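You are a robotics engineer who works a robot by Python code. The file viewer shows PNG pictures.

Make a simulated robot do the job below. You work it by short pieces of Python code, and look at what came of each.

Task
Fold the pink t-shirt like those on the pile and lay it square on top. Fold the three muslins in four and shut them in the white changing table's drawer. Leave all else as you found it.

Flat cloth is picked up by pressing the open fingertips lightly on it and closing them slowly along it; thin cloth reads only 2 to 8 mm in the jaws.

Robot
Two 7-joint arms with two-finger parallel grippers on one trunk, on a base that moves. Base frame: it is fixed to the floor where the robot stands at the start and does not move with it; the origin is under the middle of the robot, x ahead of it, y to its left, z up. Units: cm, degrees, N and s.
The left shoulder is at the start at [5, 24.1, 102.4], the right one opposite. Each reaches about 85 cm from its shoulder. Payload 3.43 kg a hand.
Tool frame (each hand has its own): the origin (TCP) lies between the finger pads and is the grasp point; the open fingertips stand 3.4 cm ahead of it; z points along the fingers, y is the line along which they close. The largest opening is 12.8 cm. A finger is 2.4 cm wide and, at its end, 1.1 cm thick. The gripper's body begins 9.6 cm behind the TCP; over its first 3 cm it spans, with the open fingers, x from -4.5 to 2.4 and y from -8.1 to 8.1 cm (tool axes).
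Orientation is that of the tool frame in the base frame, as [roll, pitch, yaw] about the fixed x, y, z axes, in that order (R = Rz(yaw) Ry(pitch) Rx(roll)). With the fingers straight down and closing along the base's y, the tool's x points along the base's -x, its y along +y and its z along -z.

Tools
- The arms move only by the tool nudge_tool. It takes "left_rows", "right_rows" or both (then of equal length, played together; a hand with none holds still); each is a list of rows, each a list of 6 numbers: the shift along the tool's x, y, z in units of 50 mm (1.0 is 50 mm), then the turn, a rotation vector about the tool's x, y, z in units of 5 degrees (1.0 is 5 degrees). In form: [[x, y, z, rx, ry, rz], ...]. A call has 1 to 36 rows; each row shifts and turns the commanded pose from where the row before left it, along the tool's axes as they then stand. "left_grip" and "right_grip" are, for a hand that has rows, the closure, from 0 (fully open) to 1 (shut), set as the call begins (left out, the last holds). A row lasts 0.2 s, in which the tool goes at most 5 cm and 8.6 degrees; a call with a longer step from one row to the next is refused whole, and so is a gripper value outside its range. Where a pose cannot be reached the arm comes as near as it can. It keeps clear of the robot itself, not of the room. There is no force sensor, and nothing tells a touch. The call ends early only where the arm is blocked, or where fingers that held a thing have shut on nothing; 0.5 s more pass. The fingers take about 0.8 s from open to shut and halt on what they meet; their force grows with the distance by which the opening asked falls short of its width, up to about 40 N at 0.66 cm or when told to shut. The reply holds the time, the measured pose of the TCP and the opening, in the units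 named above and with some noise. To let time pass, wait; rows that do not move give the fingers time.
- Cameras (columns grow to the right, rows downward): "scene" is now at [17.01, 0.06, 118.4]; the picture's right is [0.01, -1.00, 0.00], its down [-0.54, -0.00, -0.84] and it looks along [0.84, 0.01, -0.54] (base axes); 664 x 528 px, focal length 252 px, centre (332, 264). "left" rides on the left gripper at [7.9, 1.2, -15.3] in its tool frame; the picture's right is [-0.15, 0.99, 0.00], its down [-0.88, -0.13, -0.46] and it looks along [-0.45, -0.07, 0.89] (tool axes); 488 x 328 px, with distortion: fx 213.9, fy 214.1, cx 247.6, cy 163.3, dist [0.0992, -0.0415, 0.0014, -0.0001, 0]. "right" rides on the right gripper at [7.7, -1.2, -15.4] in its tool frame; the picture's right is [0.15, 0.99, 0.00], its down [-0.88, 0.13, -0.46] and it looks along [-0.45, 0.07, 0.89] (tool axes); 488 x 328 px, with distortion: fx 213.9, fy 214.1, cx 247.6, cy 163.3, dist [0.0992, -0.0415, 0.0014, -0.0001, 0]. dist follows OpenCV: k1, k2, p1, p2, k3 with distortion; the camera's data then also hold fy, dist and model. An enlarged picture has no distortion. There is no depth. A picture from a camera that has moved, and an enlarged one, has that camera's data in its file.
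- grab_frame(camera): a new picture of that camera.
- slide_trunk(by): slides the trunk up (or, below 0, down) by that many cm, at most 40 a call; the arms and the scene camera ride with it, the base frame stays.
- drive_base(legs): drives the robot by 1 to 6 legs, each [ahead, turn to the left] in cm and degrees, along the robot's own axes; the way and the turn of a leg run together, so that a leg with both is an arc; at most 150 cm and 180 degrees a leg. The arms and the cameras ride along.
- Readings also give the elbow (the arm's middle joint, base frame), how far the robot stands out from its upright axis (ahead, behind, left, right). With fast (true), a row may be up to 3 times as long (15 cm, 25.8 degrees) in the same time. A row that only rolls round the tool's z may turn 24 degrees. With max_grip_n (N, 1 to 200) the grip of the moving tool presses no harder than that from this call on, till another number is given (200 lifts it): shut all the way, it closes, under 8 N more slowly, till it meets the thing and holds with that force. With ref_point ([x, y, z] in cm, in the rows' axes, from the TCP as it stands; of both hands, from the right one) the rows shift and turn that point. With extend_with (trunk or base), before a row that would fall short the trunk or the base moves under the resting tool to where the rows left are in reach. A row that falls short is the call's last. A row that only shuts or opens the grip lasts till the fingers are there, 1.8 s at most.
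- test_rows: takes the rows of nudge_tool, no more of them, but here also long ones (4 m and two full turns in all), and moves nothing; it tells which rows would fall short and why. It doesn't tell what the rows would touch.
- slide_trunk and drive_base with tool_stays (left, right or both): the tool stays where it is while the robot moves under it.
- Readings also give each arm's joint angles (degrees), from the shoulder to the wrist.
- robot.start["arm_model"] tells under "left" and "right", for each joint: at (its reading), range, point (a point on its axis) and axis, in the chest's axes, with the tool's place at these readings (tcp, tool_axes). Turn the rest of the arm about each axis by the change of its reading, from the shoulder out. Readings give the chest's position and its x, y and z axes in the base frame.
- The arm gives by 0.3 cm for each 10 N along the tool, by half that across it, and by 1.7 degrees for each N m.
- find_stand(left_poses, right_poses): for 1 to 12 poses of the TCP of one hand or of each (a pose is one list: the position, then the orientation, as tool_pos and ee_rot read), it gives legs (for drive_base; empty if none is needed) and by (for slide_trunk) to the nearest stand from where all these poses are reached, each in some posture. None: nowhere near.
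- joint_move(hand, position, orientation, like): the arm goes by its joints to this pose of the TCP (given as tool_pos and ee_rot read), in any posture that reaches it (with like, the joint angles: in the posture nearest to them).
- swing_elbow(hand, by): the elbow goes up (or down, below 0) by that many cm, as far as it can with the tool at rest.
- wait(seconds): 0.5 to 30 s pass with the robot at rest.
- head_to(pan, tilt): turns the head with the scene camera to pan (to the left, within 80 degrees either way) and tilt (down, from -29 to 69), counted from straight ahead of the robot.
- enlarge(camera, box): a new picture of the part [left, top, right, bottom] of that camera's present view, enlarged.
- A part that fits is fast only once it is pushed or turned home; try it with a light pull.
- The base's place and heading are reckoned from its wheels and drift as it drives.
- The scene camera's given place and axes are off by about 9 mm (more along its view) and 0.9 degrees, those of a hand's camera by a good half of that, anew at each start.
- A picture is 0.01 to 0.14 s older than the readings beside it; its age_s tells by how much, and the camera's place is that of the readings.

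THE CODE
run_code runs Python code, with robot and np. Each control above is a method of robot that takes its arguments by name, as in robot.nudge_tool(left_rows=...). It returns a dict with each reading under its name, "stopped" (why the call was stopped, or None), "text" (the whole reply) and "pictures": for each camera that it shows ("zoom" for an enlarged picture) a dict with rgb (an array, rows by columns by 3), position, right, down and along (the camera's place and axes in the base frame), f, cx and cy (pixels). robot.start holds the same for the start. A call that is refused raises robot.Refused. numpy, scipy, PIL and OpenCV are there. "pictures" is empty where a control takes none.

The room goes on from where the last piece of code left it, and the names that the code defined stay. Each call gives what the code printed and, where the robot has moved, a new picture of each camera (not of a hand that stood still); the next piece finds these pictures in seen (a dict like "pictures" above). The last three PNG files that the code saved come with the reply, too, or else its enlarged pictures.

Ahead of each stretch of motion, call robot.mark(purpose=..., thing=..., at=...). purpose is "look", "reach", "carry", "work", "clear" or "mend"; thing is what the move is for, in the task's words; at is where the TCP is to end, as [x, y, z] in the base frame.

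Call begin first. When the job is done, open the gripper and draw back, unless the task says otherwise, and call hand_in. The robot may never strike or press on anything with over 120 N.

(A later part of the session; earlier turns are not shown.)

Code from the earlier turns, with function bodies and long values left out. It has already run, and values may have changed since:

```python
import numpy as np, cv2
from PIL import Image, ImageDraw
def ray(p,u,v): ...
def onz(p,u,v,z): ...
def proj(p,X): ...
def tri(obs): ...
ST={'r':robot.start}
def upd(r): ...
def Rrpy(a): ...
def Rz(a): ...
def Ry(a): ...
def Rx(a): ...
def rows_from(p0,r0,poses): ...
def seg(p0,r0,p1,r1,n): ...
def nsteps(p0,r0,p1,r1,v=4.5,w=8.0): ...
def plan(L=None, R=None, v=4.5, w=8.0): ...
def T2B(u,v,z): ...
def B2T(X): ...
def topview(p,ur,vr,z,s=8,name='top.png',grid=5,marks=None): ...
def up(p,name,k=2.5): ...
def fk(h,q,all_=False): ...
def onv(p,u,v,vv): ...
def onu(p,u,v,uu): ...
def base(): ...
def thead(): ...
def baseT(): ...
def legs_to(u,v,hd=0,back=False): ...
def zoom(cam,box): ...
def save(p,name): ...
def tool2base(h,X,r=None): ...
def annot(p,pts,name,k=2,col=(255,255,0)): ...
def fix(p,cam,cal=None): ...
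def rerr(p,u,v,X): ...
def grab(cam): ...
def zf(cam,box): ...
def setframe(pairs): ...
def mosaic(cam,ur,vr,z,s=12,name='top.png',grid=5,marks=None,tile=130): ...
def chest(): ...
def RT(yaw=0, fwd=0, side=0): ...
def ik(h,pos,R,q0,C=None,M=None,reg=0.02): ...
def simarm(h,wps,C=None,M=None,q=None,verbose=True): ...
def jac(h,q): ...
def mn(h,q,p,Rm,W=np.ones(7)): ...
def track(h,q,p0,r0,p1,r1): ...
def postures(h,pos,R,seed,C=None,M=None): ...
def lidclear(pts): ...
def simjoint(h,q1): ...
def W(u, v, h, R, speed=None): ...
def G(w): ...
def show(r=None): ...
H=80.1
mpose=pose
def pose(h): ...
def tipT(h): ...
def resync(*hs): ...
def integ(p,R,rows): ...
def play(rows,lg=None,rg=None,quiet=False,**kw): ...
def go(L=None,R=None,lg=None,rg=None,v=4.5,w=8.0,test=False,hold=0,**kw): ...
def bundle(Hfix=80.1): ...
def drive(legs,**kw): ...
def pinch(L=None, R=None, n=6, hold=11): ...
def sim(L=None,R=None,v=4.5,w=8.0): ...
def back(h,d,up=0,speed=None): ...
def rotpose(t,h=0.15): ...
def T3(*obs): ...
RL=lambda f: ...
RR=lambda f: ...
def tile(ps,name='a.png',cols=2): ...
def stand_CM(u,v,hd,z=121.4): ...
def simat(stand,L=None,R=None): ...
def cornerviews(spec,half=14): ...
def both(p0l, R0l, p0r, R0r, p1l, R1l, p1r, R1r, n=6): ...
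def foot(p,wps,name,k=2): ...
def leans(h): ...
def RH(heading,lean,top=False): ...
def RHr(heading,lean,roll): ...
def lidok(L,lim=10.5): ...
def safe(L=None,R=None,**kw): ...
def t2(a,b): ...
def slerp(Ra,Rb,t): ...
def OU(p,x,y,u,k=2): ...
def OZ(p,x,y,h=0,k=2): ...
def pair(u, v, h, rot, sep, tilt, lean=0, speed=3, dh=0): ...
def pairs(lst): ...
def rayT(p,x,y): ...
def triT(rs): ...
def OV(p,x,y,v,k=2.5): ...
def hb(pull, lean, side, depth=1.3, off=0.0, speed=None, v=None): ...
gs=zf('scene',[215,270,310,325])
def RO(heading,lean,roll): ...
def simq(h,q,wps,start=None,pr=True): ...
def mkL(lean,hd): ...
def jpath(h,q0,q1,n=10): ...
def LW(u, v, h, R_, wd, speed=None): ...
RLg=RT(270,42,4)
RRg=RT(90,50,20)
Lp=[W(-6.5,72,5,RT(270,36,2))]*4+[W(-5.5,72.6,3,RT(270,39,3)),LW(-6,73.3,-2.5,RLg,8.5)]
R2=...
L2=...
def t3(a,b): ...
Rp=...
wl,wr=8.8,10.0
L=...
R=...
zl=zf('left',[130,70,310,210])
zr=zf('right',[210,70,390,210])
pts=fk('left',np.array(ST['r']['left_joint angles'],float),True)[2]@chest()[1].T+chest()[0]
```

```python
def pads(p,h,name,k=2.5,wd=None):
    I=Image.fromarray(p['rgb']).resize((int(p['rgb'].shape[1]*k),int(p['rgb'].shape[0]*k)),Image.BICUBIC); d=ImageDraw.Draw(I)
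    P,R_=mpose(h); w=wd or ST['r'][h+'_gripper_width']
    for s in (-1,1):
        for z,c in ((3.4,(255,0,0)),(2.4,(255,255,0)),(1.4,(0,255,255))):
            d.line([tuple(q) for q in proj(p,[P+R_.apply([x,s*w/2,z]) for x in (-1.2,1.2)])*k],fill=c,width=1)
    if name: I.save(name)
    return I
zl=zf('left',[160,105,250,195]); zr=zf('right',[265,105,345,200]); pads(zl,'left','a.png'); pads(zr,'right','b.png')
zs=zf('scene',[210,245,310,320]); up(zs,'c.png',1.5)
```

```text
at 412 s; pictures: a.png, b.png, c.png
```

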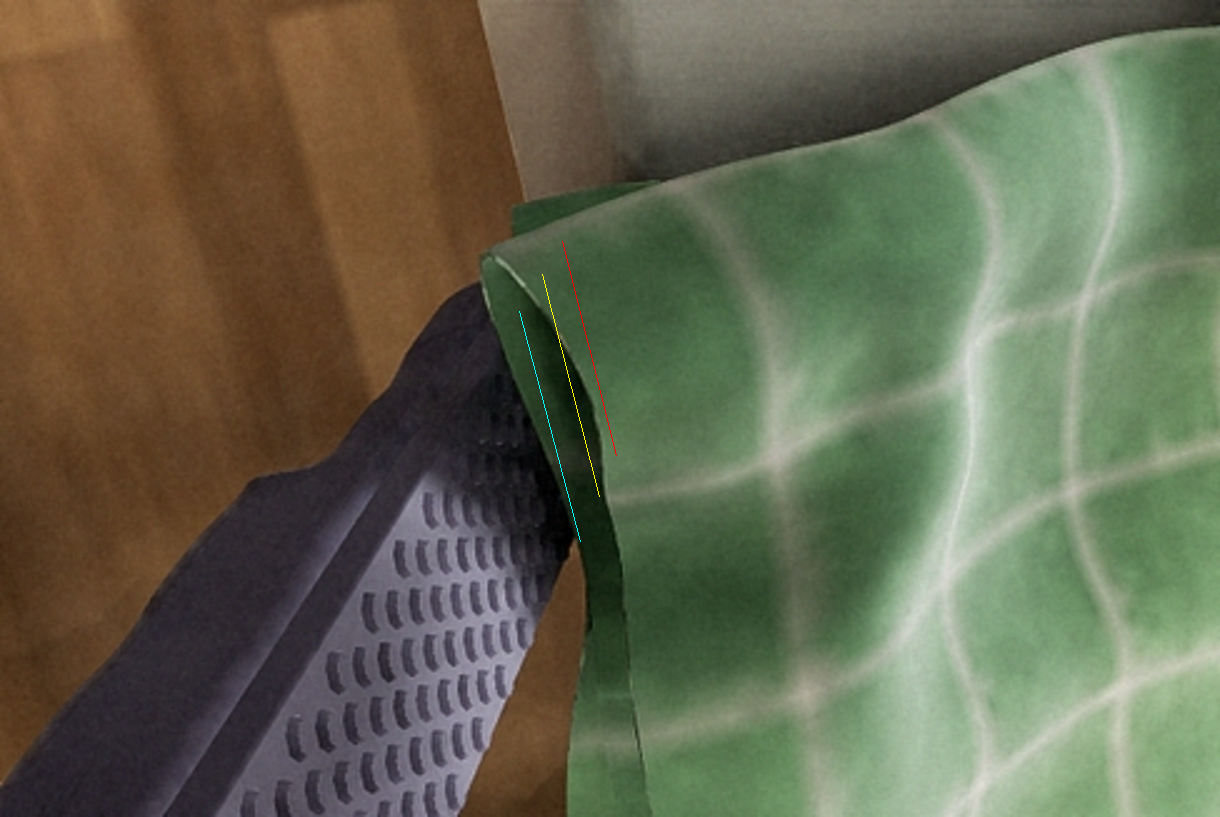

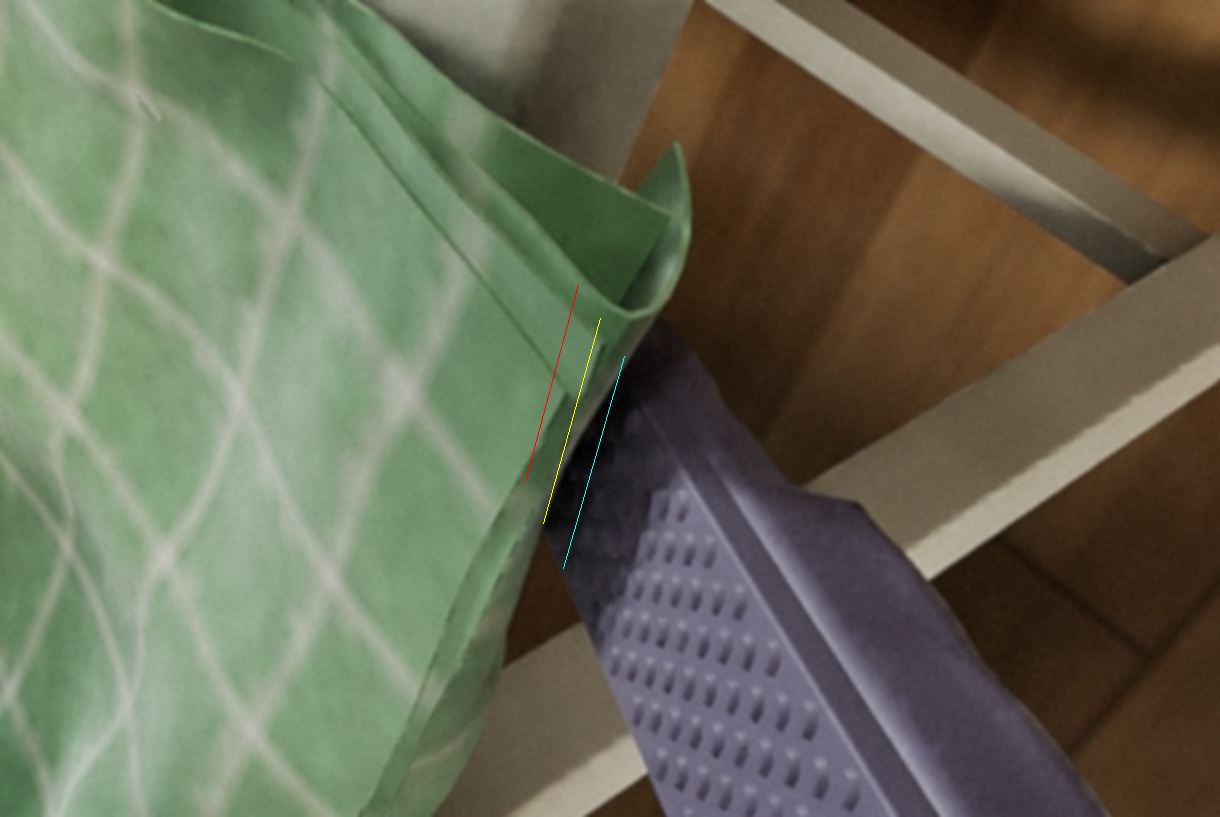

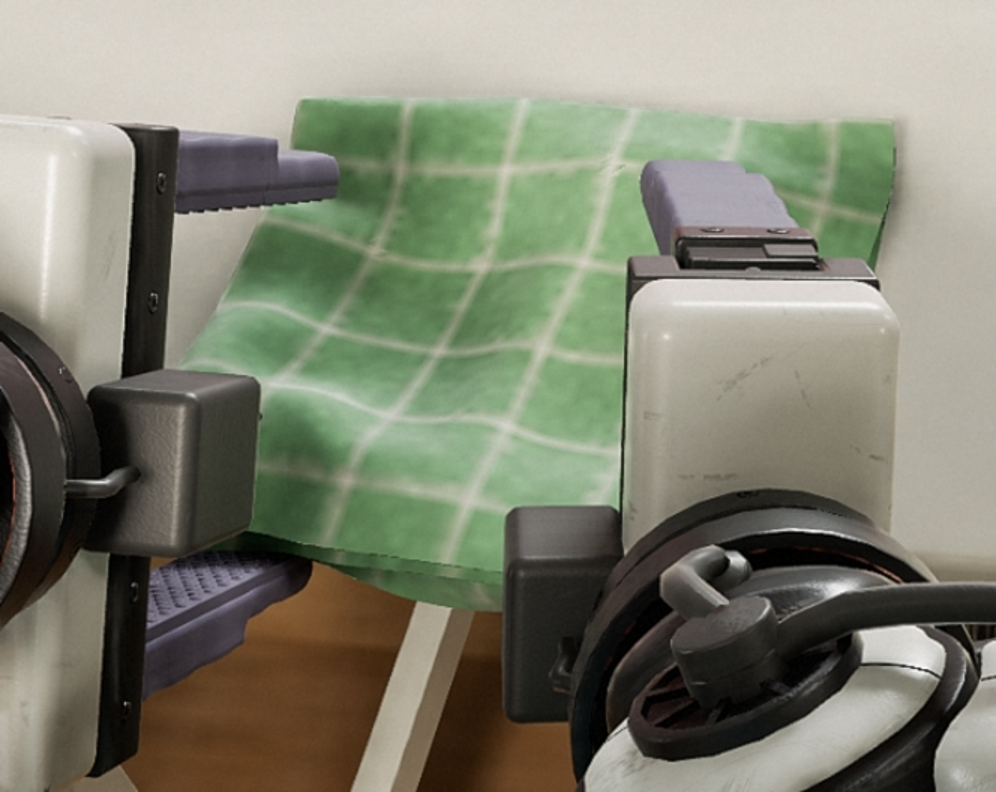

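```python
robot.mark(purpose='reach',thing='green muslin',at=LW(-0.8,62.4,0.6,RRg,0.3)[0].tolist())
go([LW(-0.5,73.2,0.1,RLg,4.2,1.0)],[LW(-0.7,62.4,0.2,RRg,4.6,1.2)],lg=G(4.2),rg=G(4.6),max_grip_n=200)
go([LW(-0.4,73.2,0.55,RLg,0.3,1.0)],[LW(-0.6,62.4,0.75,RRg,0.3,1.0)],lg=1,rg=1,hold=1)
zl=zf('left',[170,70,330,200]); zr=zf('right',[170,70,330,200]); up(zl,'a.png',2); up(zr,'b.png',2)
zs=zf('scene',[210,245,310,320]); up(zs,'c.png',1.5)
```

```text
t 413.4 stopped None
  left tip [ 1.12 73.12  1.48] w 4.16 q [  78   60 -120  123   12  -61    8] elbow [-26.  95. 117.]
  right tip [ 0.75 62.39  1.89] w 4.6 q [  68   -4 -113   89   10  -68   24] elbow [-15.  25. 109.]
t 414.7 stopped None
  left tip [-0.16 73.11  0.76] w 0.36 q [  76   60 -120  124    8  -62   10] elbow [-27.  96. 116.]
  right tip [-0.51 62.43  1.04] w 0.36 q [  66   -5 -114   90    8  -70   26] elbow [-15.  26. 108.]
at 415 s; pictures: scene, right, left, a.png, b.png, c.png
```

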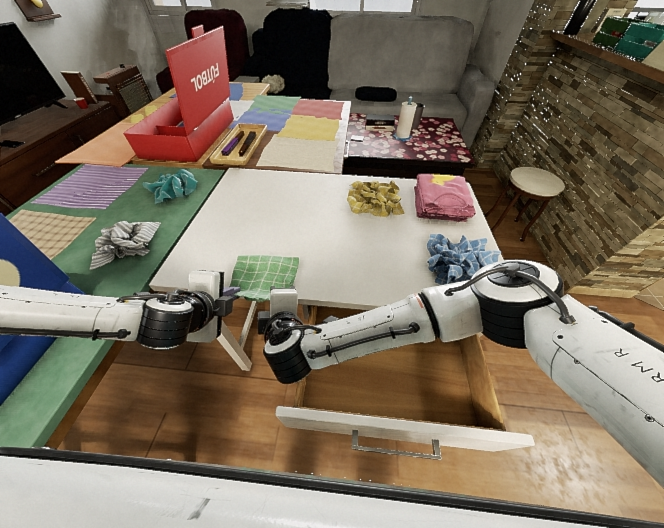

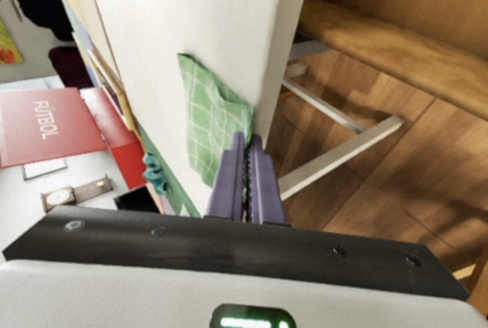

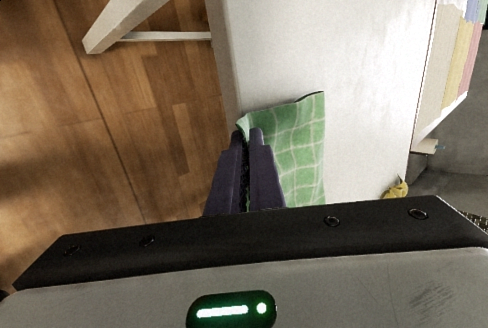

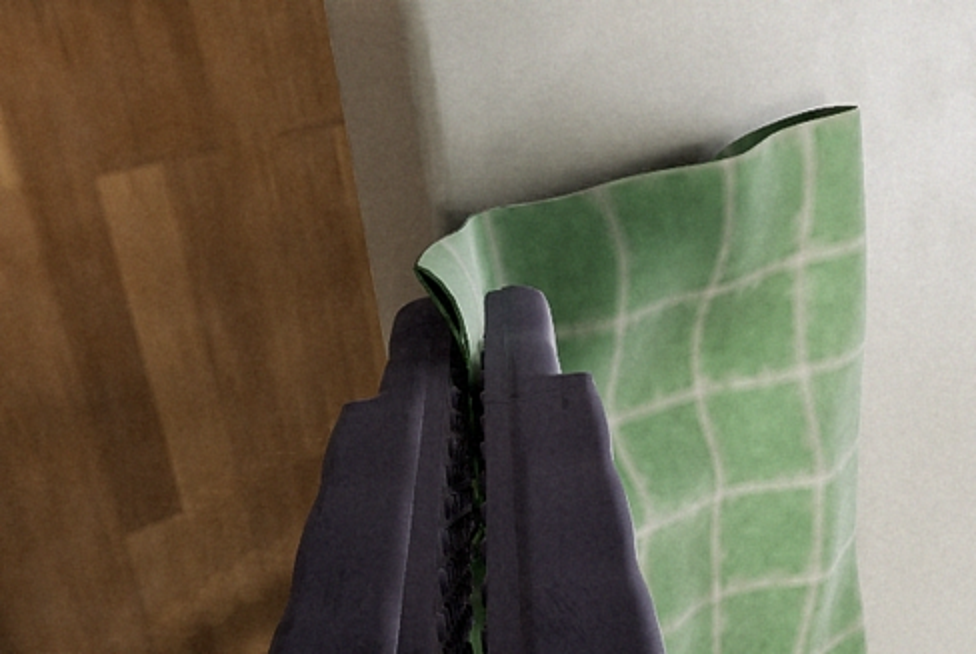

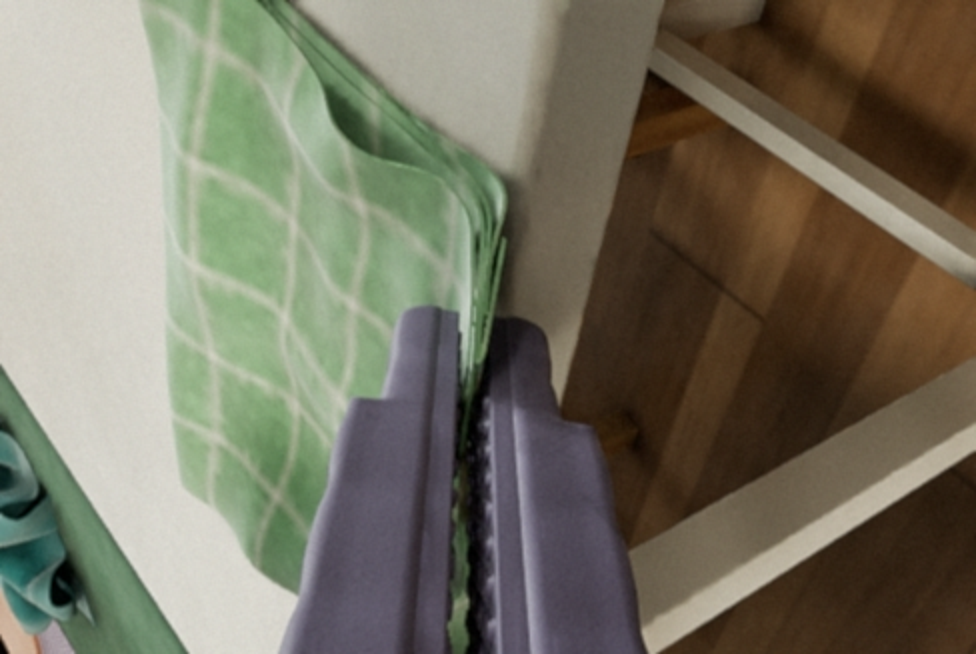

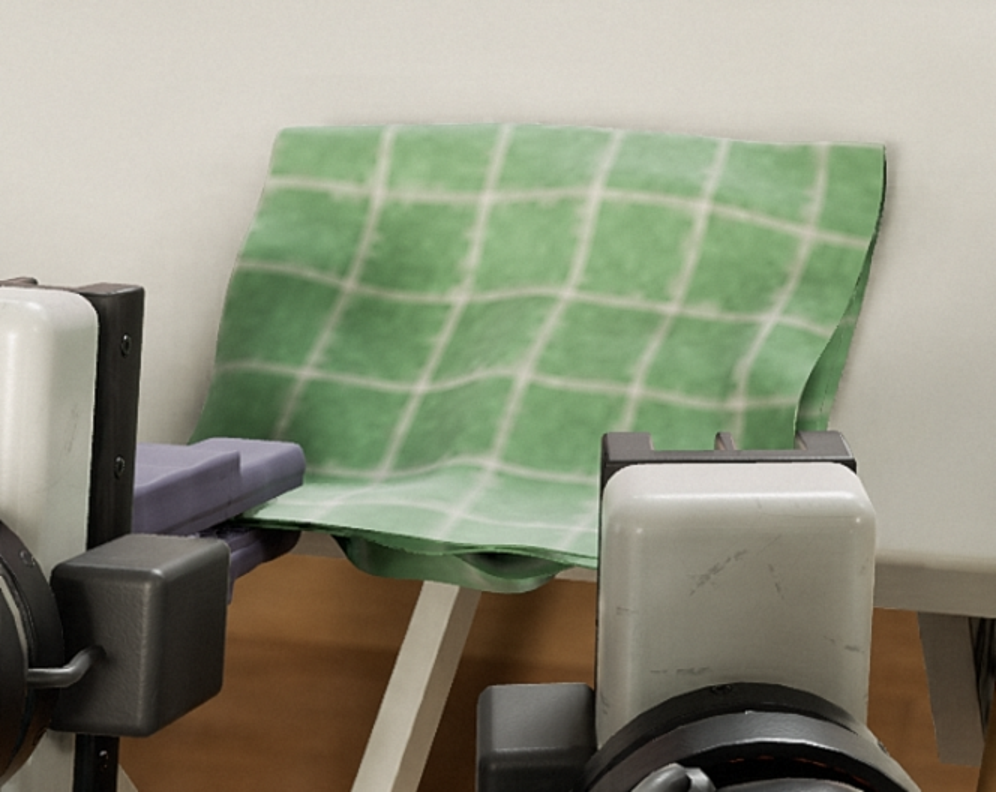

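```python
show()
ps=grab('scene'); up(ps,'a.png',2)
pl=grab('left');pr=grab('right'); tile([pl,pr],'b.png')
mosaic('scene',(-32,60),(0,98),H,s=10,name='top.png')
```

```text
t 414.7 stopped None
  left tip [-0.16 73.11  0.76] w 0.36 q [  76   60 -120  124    8  -62   10] elbow [-27.  96. 116.]
  right tip [-0.51 62.43  1.04] w 0.36 q [  66   -5 -114   90    8  -70   26] elbow [-15.  26. 108.]
at 415 s; pictures: a.png, b.png, top.png
```

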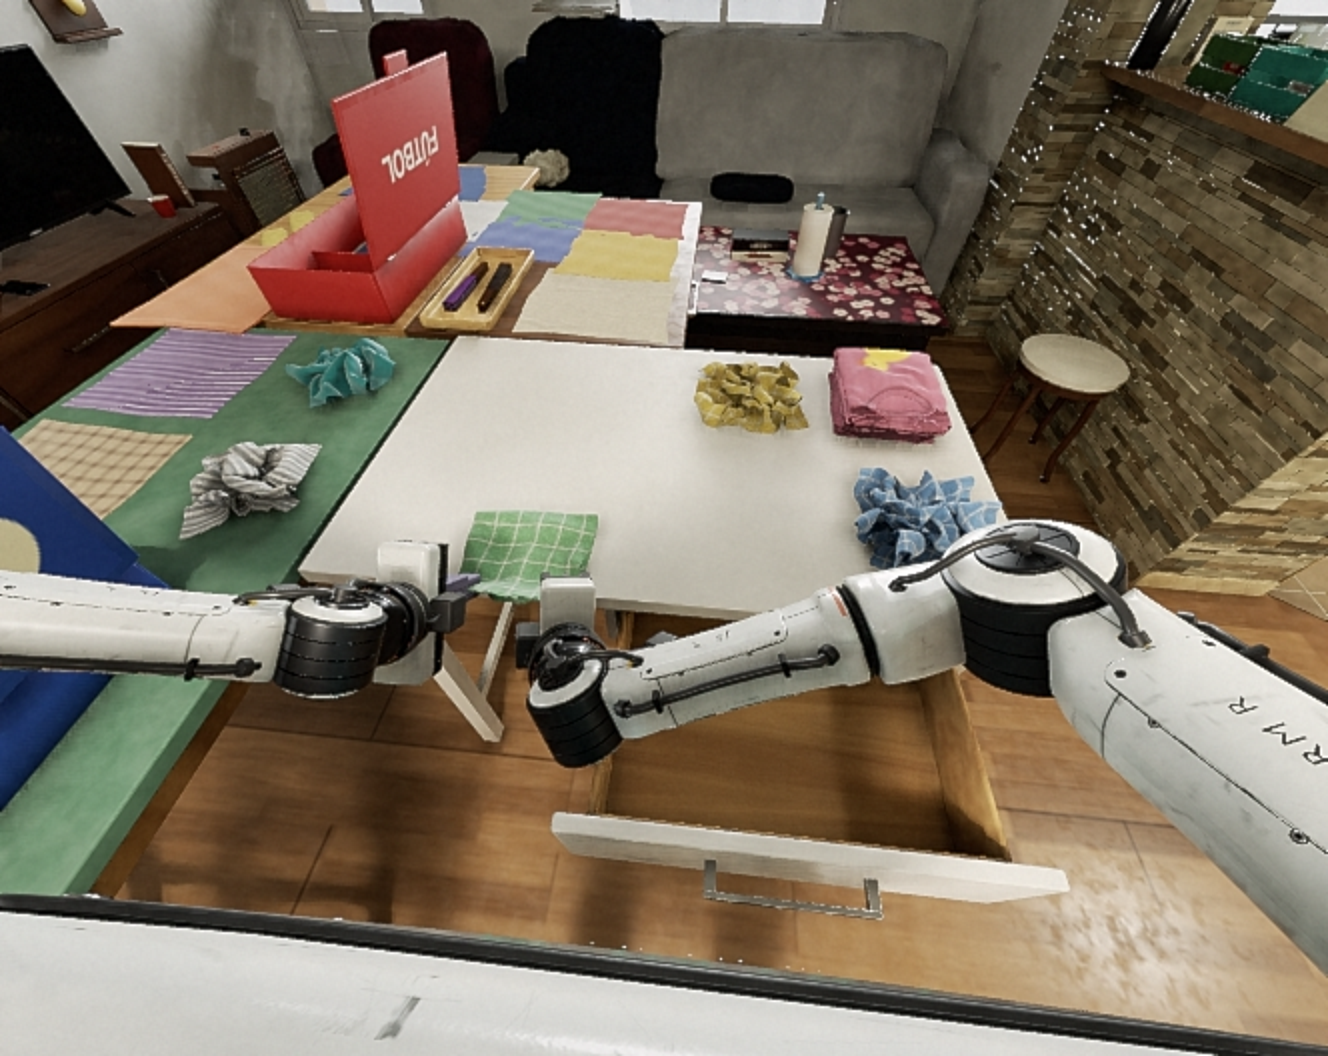

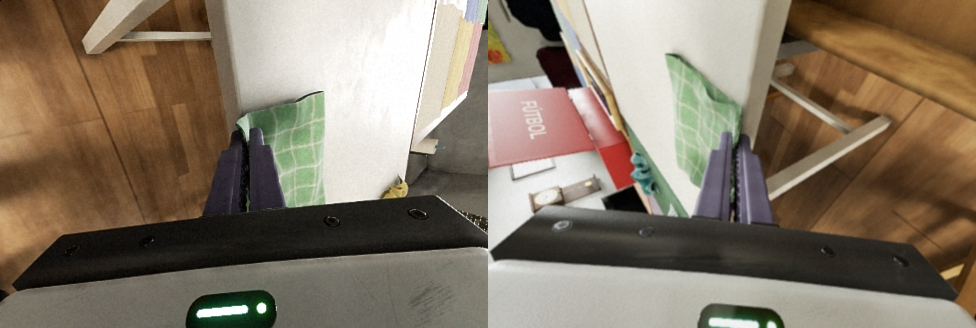

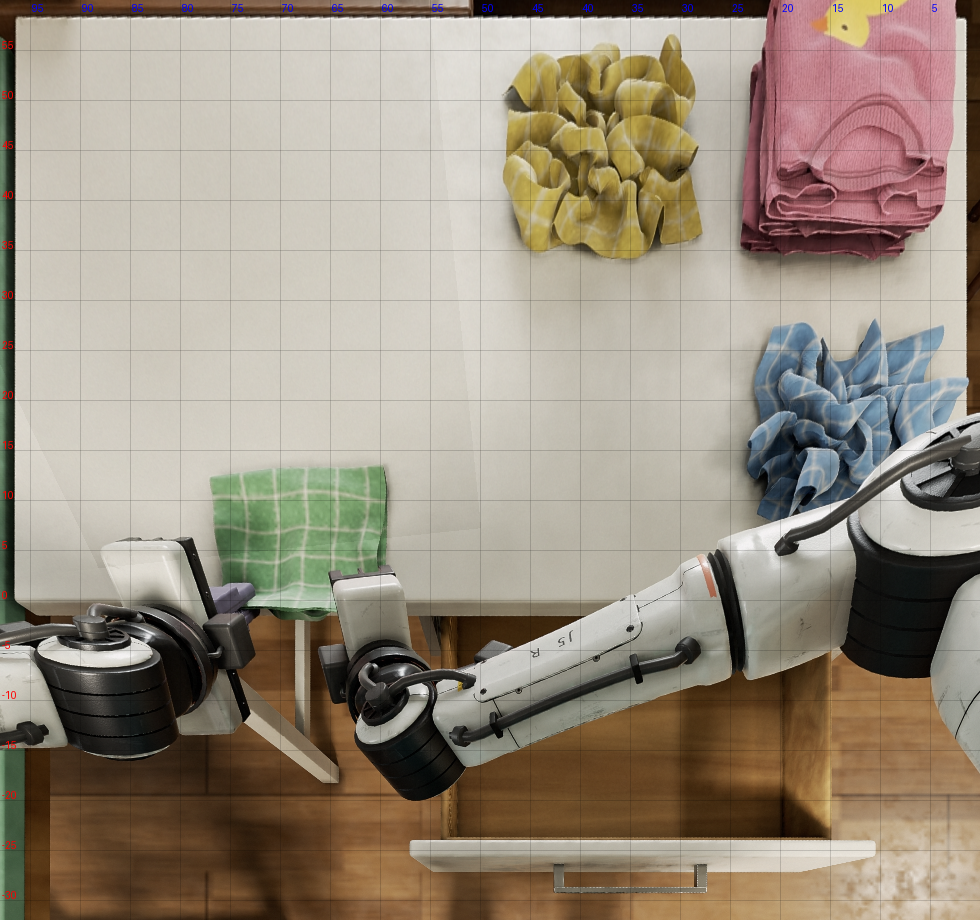

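```python
def two(u,v,h,lean,sl,sr,speed=3,sep=10.7,dl=0):
    return W(u,v+sep/2,h,RT(270,lean-dl,sl),speed),W(u,v-sep/2,h,RT(90,lean+dl,sr),speed)
def twos(lst):
    P=[two(*x) for x in lst]; return [p[0] for p in P],[p[1] for p in P]
L,R=twos([(-1,65.5,6,42,3,19,2.5,10.7,3),(-4,61,12,35,2,18,3,10.7,1),(-5.5,53,13,28,0,16,3),(-5,45,10,24,-1,15,3),(-4,43.2,4,22,-2,14,2.5)])
sim(L,R); print(safe(L,R))
L2,R2=twos([(-4,43.2,-1,20,-2,14,2),(-7.5,43.2,-6.5,15,-3,13,2),(-12.5,43.2,-11,8,-3,13,2),(-18,43.2,-13.4,4,-3,13,2)])
sim(L+L2,R+R2); go(L+L2,R+R2,test=True)
def bodyz(wp):
    P=np.array([B2T(wp[0]+wp[1].apply([x,y,-9.6])) for x in(-4.5,2.4) for y in(-8.1,8.1)]); return P.round(1)
for w_ in (L2[-2],R2[-2],L2[-1],R2[-1]): print(bodyz(w_).tolist())
```

```text
l [-3.1 70.7 88.7] q [  85   61 -118  131   23  -67    3] err 0.0 elbow [-27.  96. 119.] wrist [-18.  69. 107.] lid 9.0
l [-5.9 66.2 94.9] q [  93   56 -111  139   42  -78    2] err 0.0 elbow [-24.  94. 122.] wrist [-19.  65. 114.] lid 10.4
l [-7.1 58.4 96.1] q [  94   40 -104  134   56  -83    9] err 0.0 elbow [-18.  88. 123.] wrist [-18.  58. 117.] lid 14.1
l [-6.4 50.4 93.2] q [  90   24 -103  121   59  -82   12] err 0.0 elbow [-14.  80. 121.] wrist [-16.  51. 115.] lid 20.1
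l [-5.3 48.7 87.3] q [  83   20 -107  113   54  -76   10] err 0.0 elbow [-14.  78. 117.] wrist [-14.  50. 109.] lid 25.5
r [-3.3 59.  88.4] q [  73    1 -108  100   20  -73   21] err 0.0 elbow [-13.  23. 112.] wrist [-19.  51. 104.] 
r [-5.9 54.6 94.7] q [ 81   9 -99 115  38 -78  17] err 0.0 elbow [-12.  18. 116.] wrist [-19.  47. 113.] 
r [-7.  46.7 96. ] q [ 84  24 -95 124  50 -77  12] err 0.0 elbow [-14.  10. 118.] wrist [-18.  40. 116.] 
r [-6.3 38.8 93.1] q [ 82  40 -98 128  53 -69   2] err 0.0 elbow [-18.   3. 118.] wrist [-16.  33. 114.] 
r [-5.2 37.  87.2] q [  77   41 -102  121   48  -63   -1] err 0.0 elbow [-19.   2. 115.] wrist [-14.  31. 108.] 
15 rows: every row is in reach
True
l [-3.1 70.7 88.7] q [  85   61 -118  131   23  -67    3] err 0.0 elbow [-27.  96. 119.] wrist [-18.  69. 107.] lid 9.0
l [-5.9 66.2 94.9] q [  93   56 -111  139   42  -78    2] err 0.0 elbow [-24.  94. 122.] wrist [-19.  65. 114.] lid 10.4
l [-7.1 58.4 96.1] q [  94   40 -104  134   56  -83    9] err 0.0 elbow [-18.  88. 123.] wrist [-18.  58. 117.] lid 14.1
l [-6.4 50.4 93.2] q [  90   24 -103  121   59  -82   12] err 0.0 elbow [-14.  80. 121.] wrist [-16.  51. 115.] lid 20.1
l [-5.3 48.7 87.3] q [  83   20 -107  113   54  -76   10] err 0.0 elbow [-14.  78. 117.] wrist [-14.  50. 109.] lid 25.5
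l [-5.2 48.7 82.3] q [  78   19 -110  107   50  -71    9] err 0.0 elbow [-14.  78. 115.] wrist [-13.  50. 104.] lid 26.3
l [-8.4 48.7 76.9] q [  72   19 -112  104   49  -67    9] err 0.0 elbow [-15.  78. 112.] wrist [-14.  50. 100.] lid 26.4
l [-13.   48.7  72.5] q [  67   17 -114  101   51  -64    9] err 0.0 elbow [-16.  77. 109.] wrist [-16.  50.  96.] lid 26.6
l [-18.2  48.7  70.1] q [  63   17 -116  103   48  -64   12] err 0.0 elbow [-17.  77. 107.] wrist [-20.  50.  94.] lid 27.0
r [-3.3 59.  88.4] q [  73    1 -108  100   20  -73   21] err 0.0 elbow [-13.  23. 112.] wrist [-19.  51. 104.] 
r [-5.9 54.6 94.7] q [ 81   9 -99 115  38 -78  17] err 0.0 elbow [-12.  18. 116.] wrist [-19.  47. 113.] 
r [-7.  46.7 96. ] q [ 84  24 -95 124  50 -77  12] err 0.0 elbow [-14.  10. 118.] wrist [-18.  40. 116.] 
r [-6.3 38.8 93.1] q [ 82  40 -98 128  53 -69   2] err 0.0 elbow [-18.   3. 118.] wrist [-16.  33. 114.] 
r [-5.2 37.  87.2] q [  77   41 -102  121   48  -63   -1] err 0.0 elbow [-19.   2. 115.] wrist [-14.  31. 108.] 
r [-5.1 37.  82.2] q [  72   39 -104  115   45  -58   -2] err 0.0 elbow [-19.   3. 113.] wrist [-13.  31. 104.] 
r [-8.4 37.1 76.8] q [  66   36 -107  111   43  -56   -1] err 0.0 elbow [-19.   4. 110.] wrist [-14.  32.  99.] 
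r [-13.   37.1  72.4] q [  61   35 -109  108   45  -53   -1] err 0.0 elbow [-20.   5. 108.] wrist [-16.  32.  95.] 
r [-18.2  37.1  70. ] q [  57   35 -111  110   42  -53    2] err 0.0 elbow [-21.   5. 106.] wrist [-20.  32.  93.] 
29 rows: every row is in reach
[[-22.4, 44.7, 81.1], [-6.3, 44.7, 83.3], [-22.3, 51.6, 80.7], [-6.3, 51.6, 83.0]]
[[-6.4, 39.3, 83.8], [-22.4, 39.3, 81.5], [-6.2, 32.6, 82.2], [-22.2, 32.6, 80.0]]
[[-27.0, 44.7, 79.3], [-10.8, 44.7, 80.5], [-27.0, 51.6, 79.0], [-10.8, 51.6, 80.1]]
[[-10.9, 39.3, 80.9], [-27.0, 39.3, 79.8], [-10.8, 32.6, 79.4], [-26.9, 32.6, 78.2]]
at 415 s; pictures: scene
```

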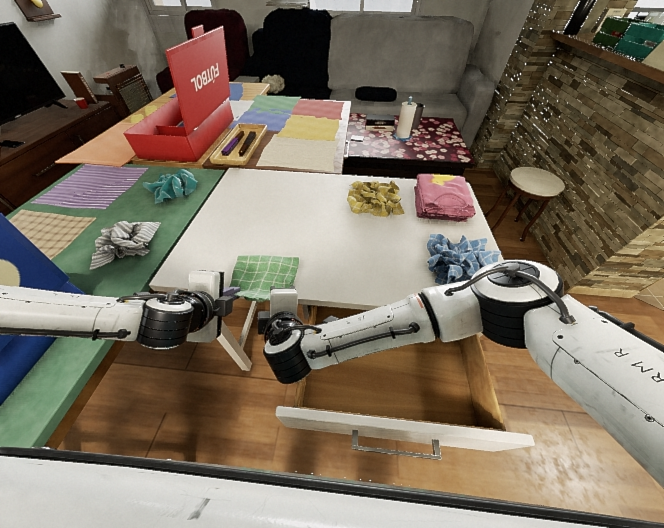

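```python
robot.mark(purpose='carry',thing='green muslin',at=list(map(float,R2[-1][0])))
go(L,R)
ps=grab('scene'); q=proj(ps,T2B(-6,43,H-4))[0]; up(zf('scene',[q[0]-110,q[1]-88,q[0]+110,q[1]+88]),'a.png',1.6)
pl=grab('left');pr=grab('right'); tile([pl,pr],'b.png')
```

```text
t 418.9 stopped None
  left tip [-3.94 48.5   3.96] w 0.36 q [  84   20 -108  113   54  -75   11] elbow [-13.  78. 118.]
  right tip [-3.96 37.82  4.06] w 0.36 q [  78   40 -103  122   48  -62    0] elbow [-19.   3. 116.]
at 419 s; pictures: scene, right, left, a.png, b.png
```

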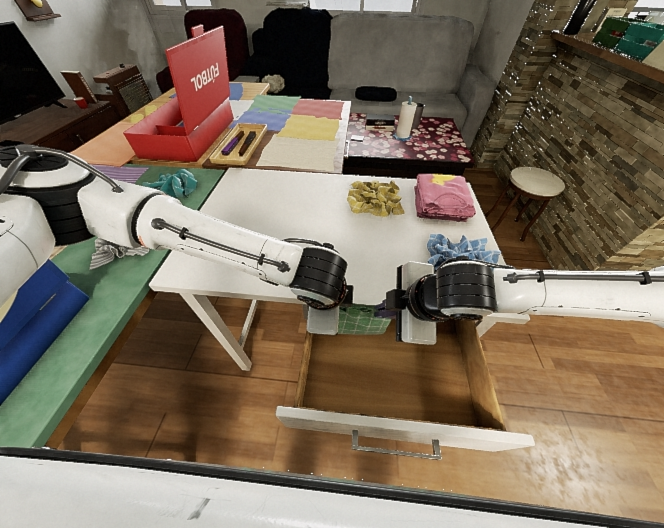

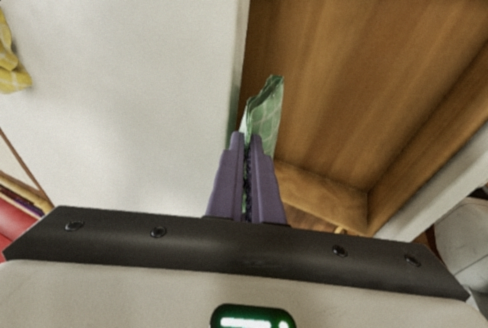

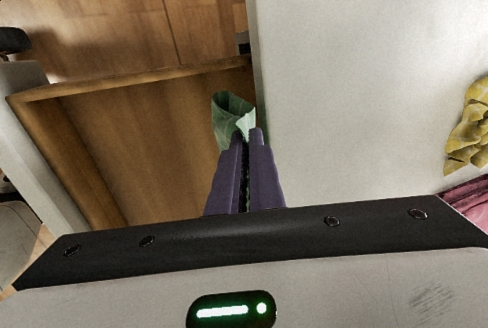

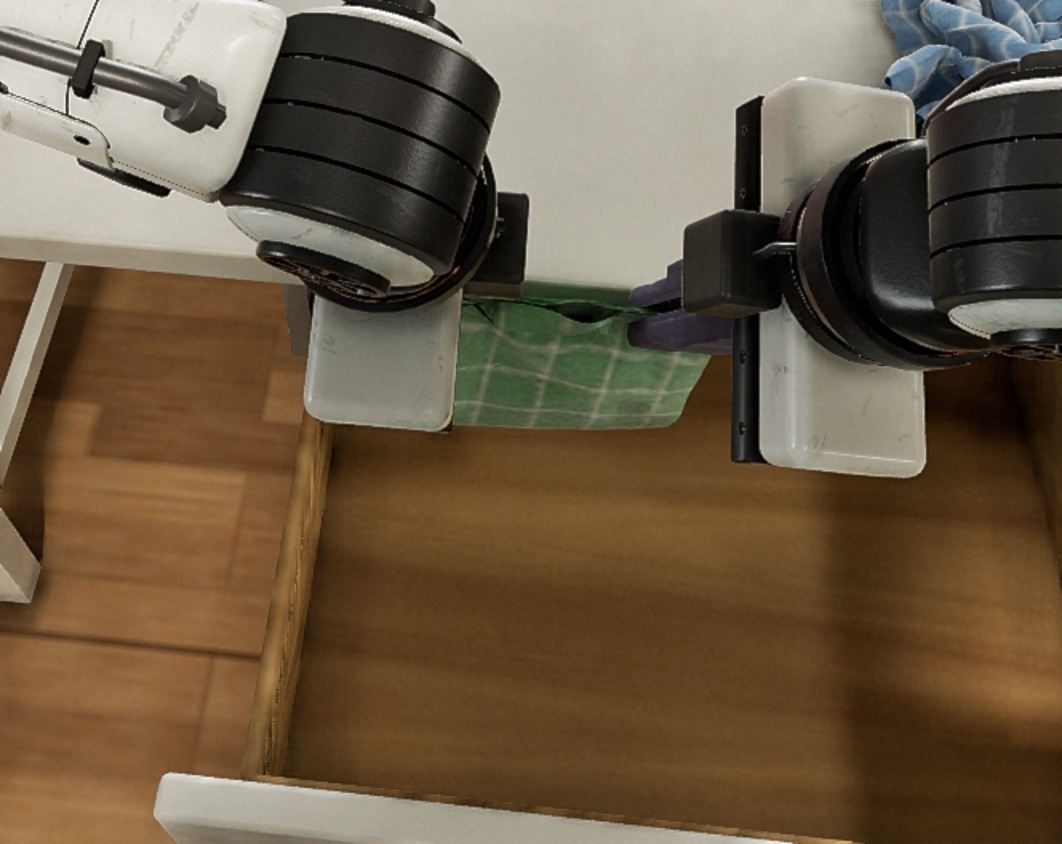

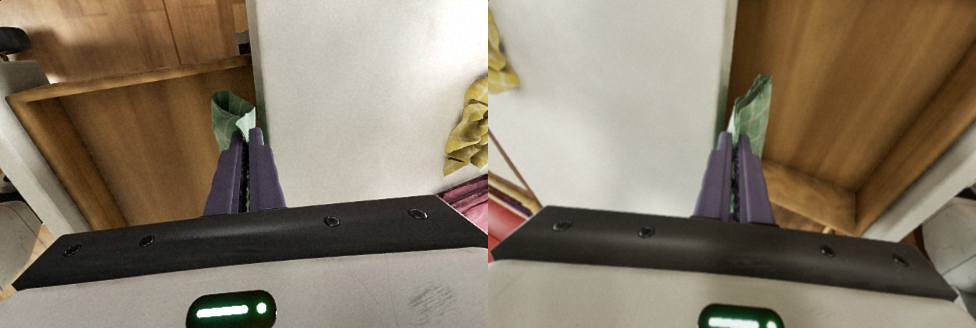

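```python
z=zf('scene',[q[0]-110,q[1]-88,q[0]+110,q[1]+88])
for u in (-3,-4,-5,-6): print(u,OU(z,675,424,u,1.6),OU(z,560,428,u,1.6))
zl=zf('left',[180,60,300,150]); zr=zf('right',[190,50,320,170]); tile([zl,zr],'b.png')
```

```text
-3 [-3.   34.72 71.27] [-3.   40.88 69.37]
-4 [-4.   35.11 73.37] [-4.   41.06 71.54]
-5 [-5.   35.5  75.48] [-5.   41.24 73.7 ]
-6 [-6.   35.89 77.58] [-6.   41.43 75.87]
at 419 s; pictures: b.png
```

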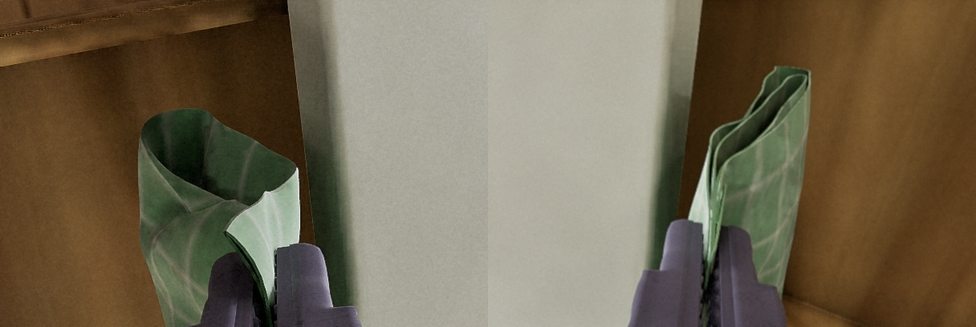

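```python
L2,R2=twos([(-3.8,43.2,-1.5,20,-2,14,2),(-7.5,43.2,-6.5,15,-3,13,2),(-12.5,43.2,-11,8,-3,13,2),(-17.6,43.2,-13.5,4.5,-3,13,1.6)])
go(L2,R2)
ps=grab('scene'); q=proj(ps,T2B(-12,43,H-12))[0]; up(zf('scene',[q[0]-110,q[1]-88,q[0]+110,q[1]+88]),'a.png',1.6)
tile([zf('left',[150,40,390,220]),zf('right',[100,40,340,220])],'b.png')
```

```text
t 423.0 stopped None
  left tip [-17.53  48.58 -13.55] w 0.36 q [  63   17 -117  103   48  -64   13] elbow [-17.  77. 107.]
  right tip [-17.57  37.89 -13.41] w 0.36 q [  57   35 -111  110   41  -53    2] elbow [-21.   5. 106.]
at 423 s; pictures: scene, right, left, a.png, b.png
```

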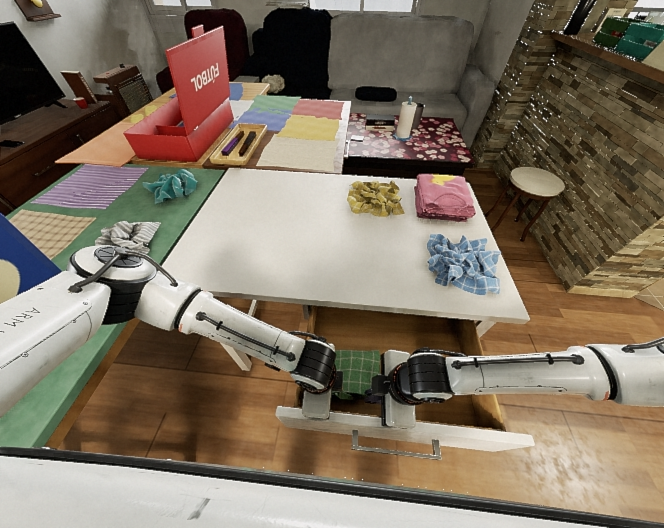

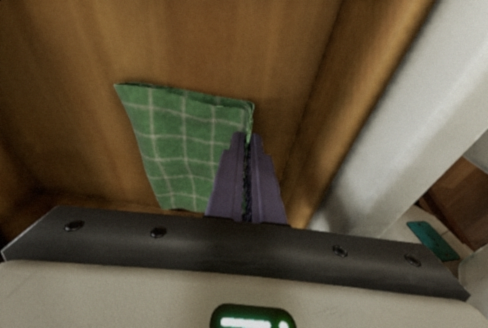

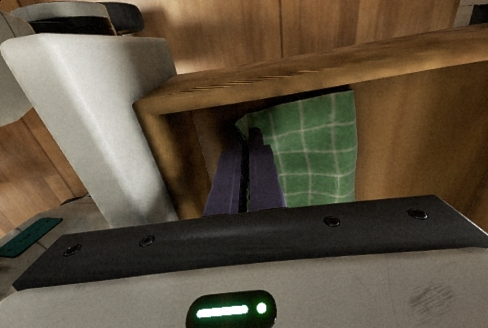

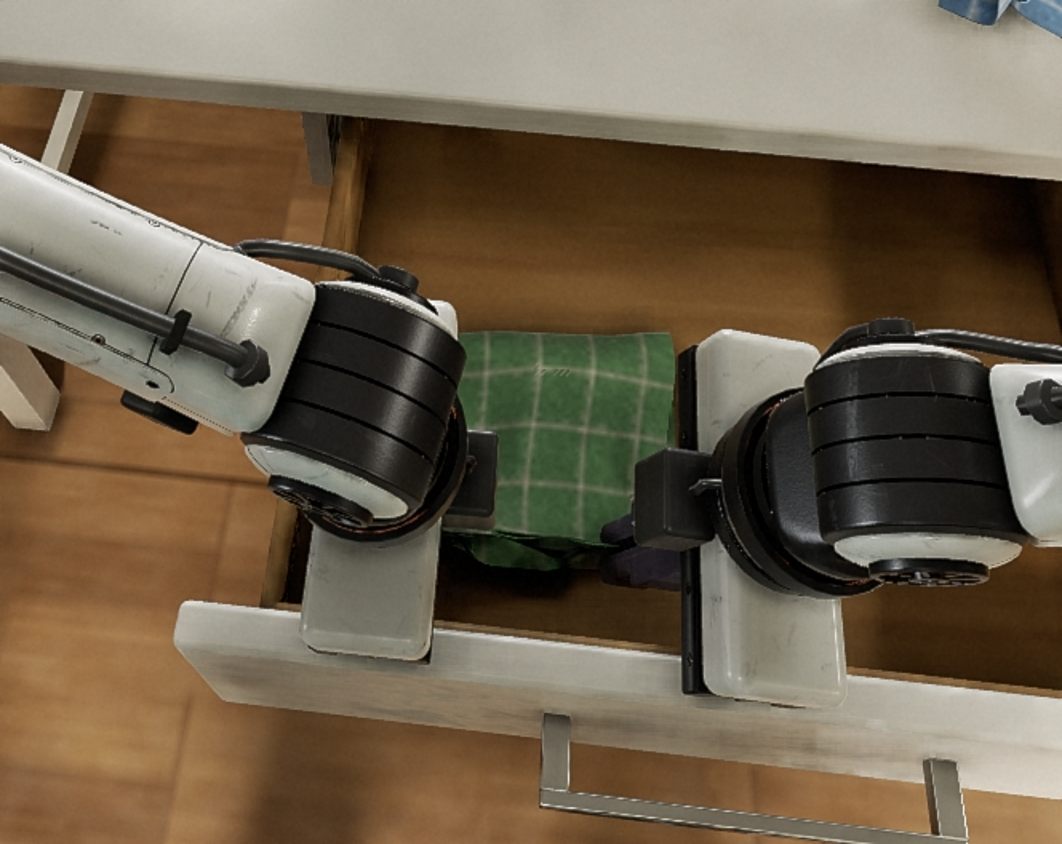

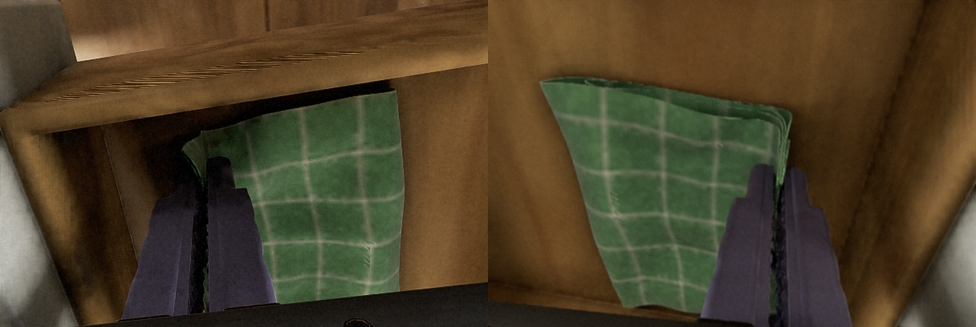

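```python
L3,R3=twos([(-17.8,43.2,-13.3,4.5,-3,13,0.1),(-18.8,43.2,-11.8,5,-3,13,0.7),(-19,43.2,-9,6,-3,13,1.5),(-17,43.2,-2,10,-3,13,3)])
robot.mark(purpose='clear',thing='green muslin',at=list(map(float,R3[-1][0])))
go(L3,R3,lg=G(2.8),rg=G(2.8),max_grip_n=200)
ps=grab('scene'); q=proj(ps,T2B(-12,43,H-12))[0]; up(zf('scene',[q[0]-110,q[1]-88,q[0]+110,q[1]+88]),'a.png',1.6)
tile([zf('left',[150,40,390,220]),zf('right',[100,40,340,220])],'b.png')
q=proj(ps,T2B(15,13,H+2))[0]; up(zf('scene',[q[0]-50,q[1]-40,q[0]+50,q[1]+40]),'c.png',2)
```

```text
t 427.1 stopped None
  left tip [-17.01  48.56  -2.1 ] w 2.76 q [  74   20 -111  121   52  -77   20] elbow [-15.  78. 112.]
  right tip [-17.01  37.86  -1.96] w 2.76 q [  68   40 -107  130   44  -66    9] elbow [-20.   3. 111.]
at 427 s; pictures: scene, right, left, a.png, b.png, c.png
```

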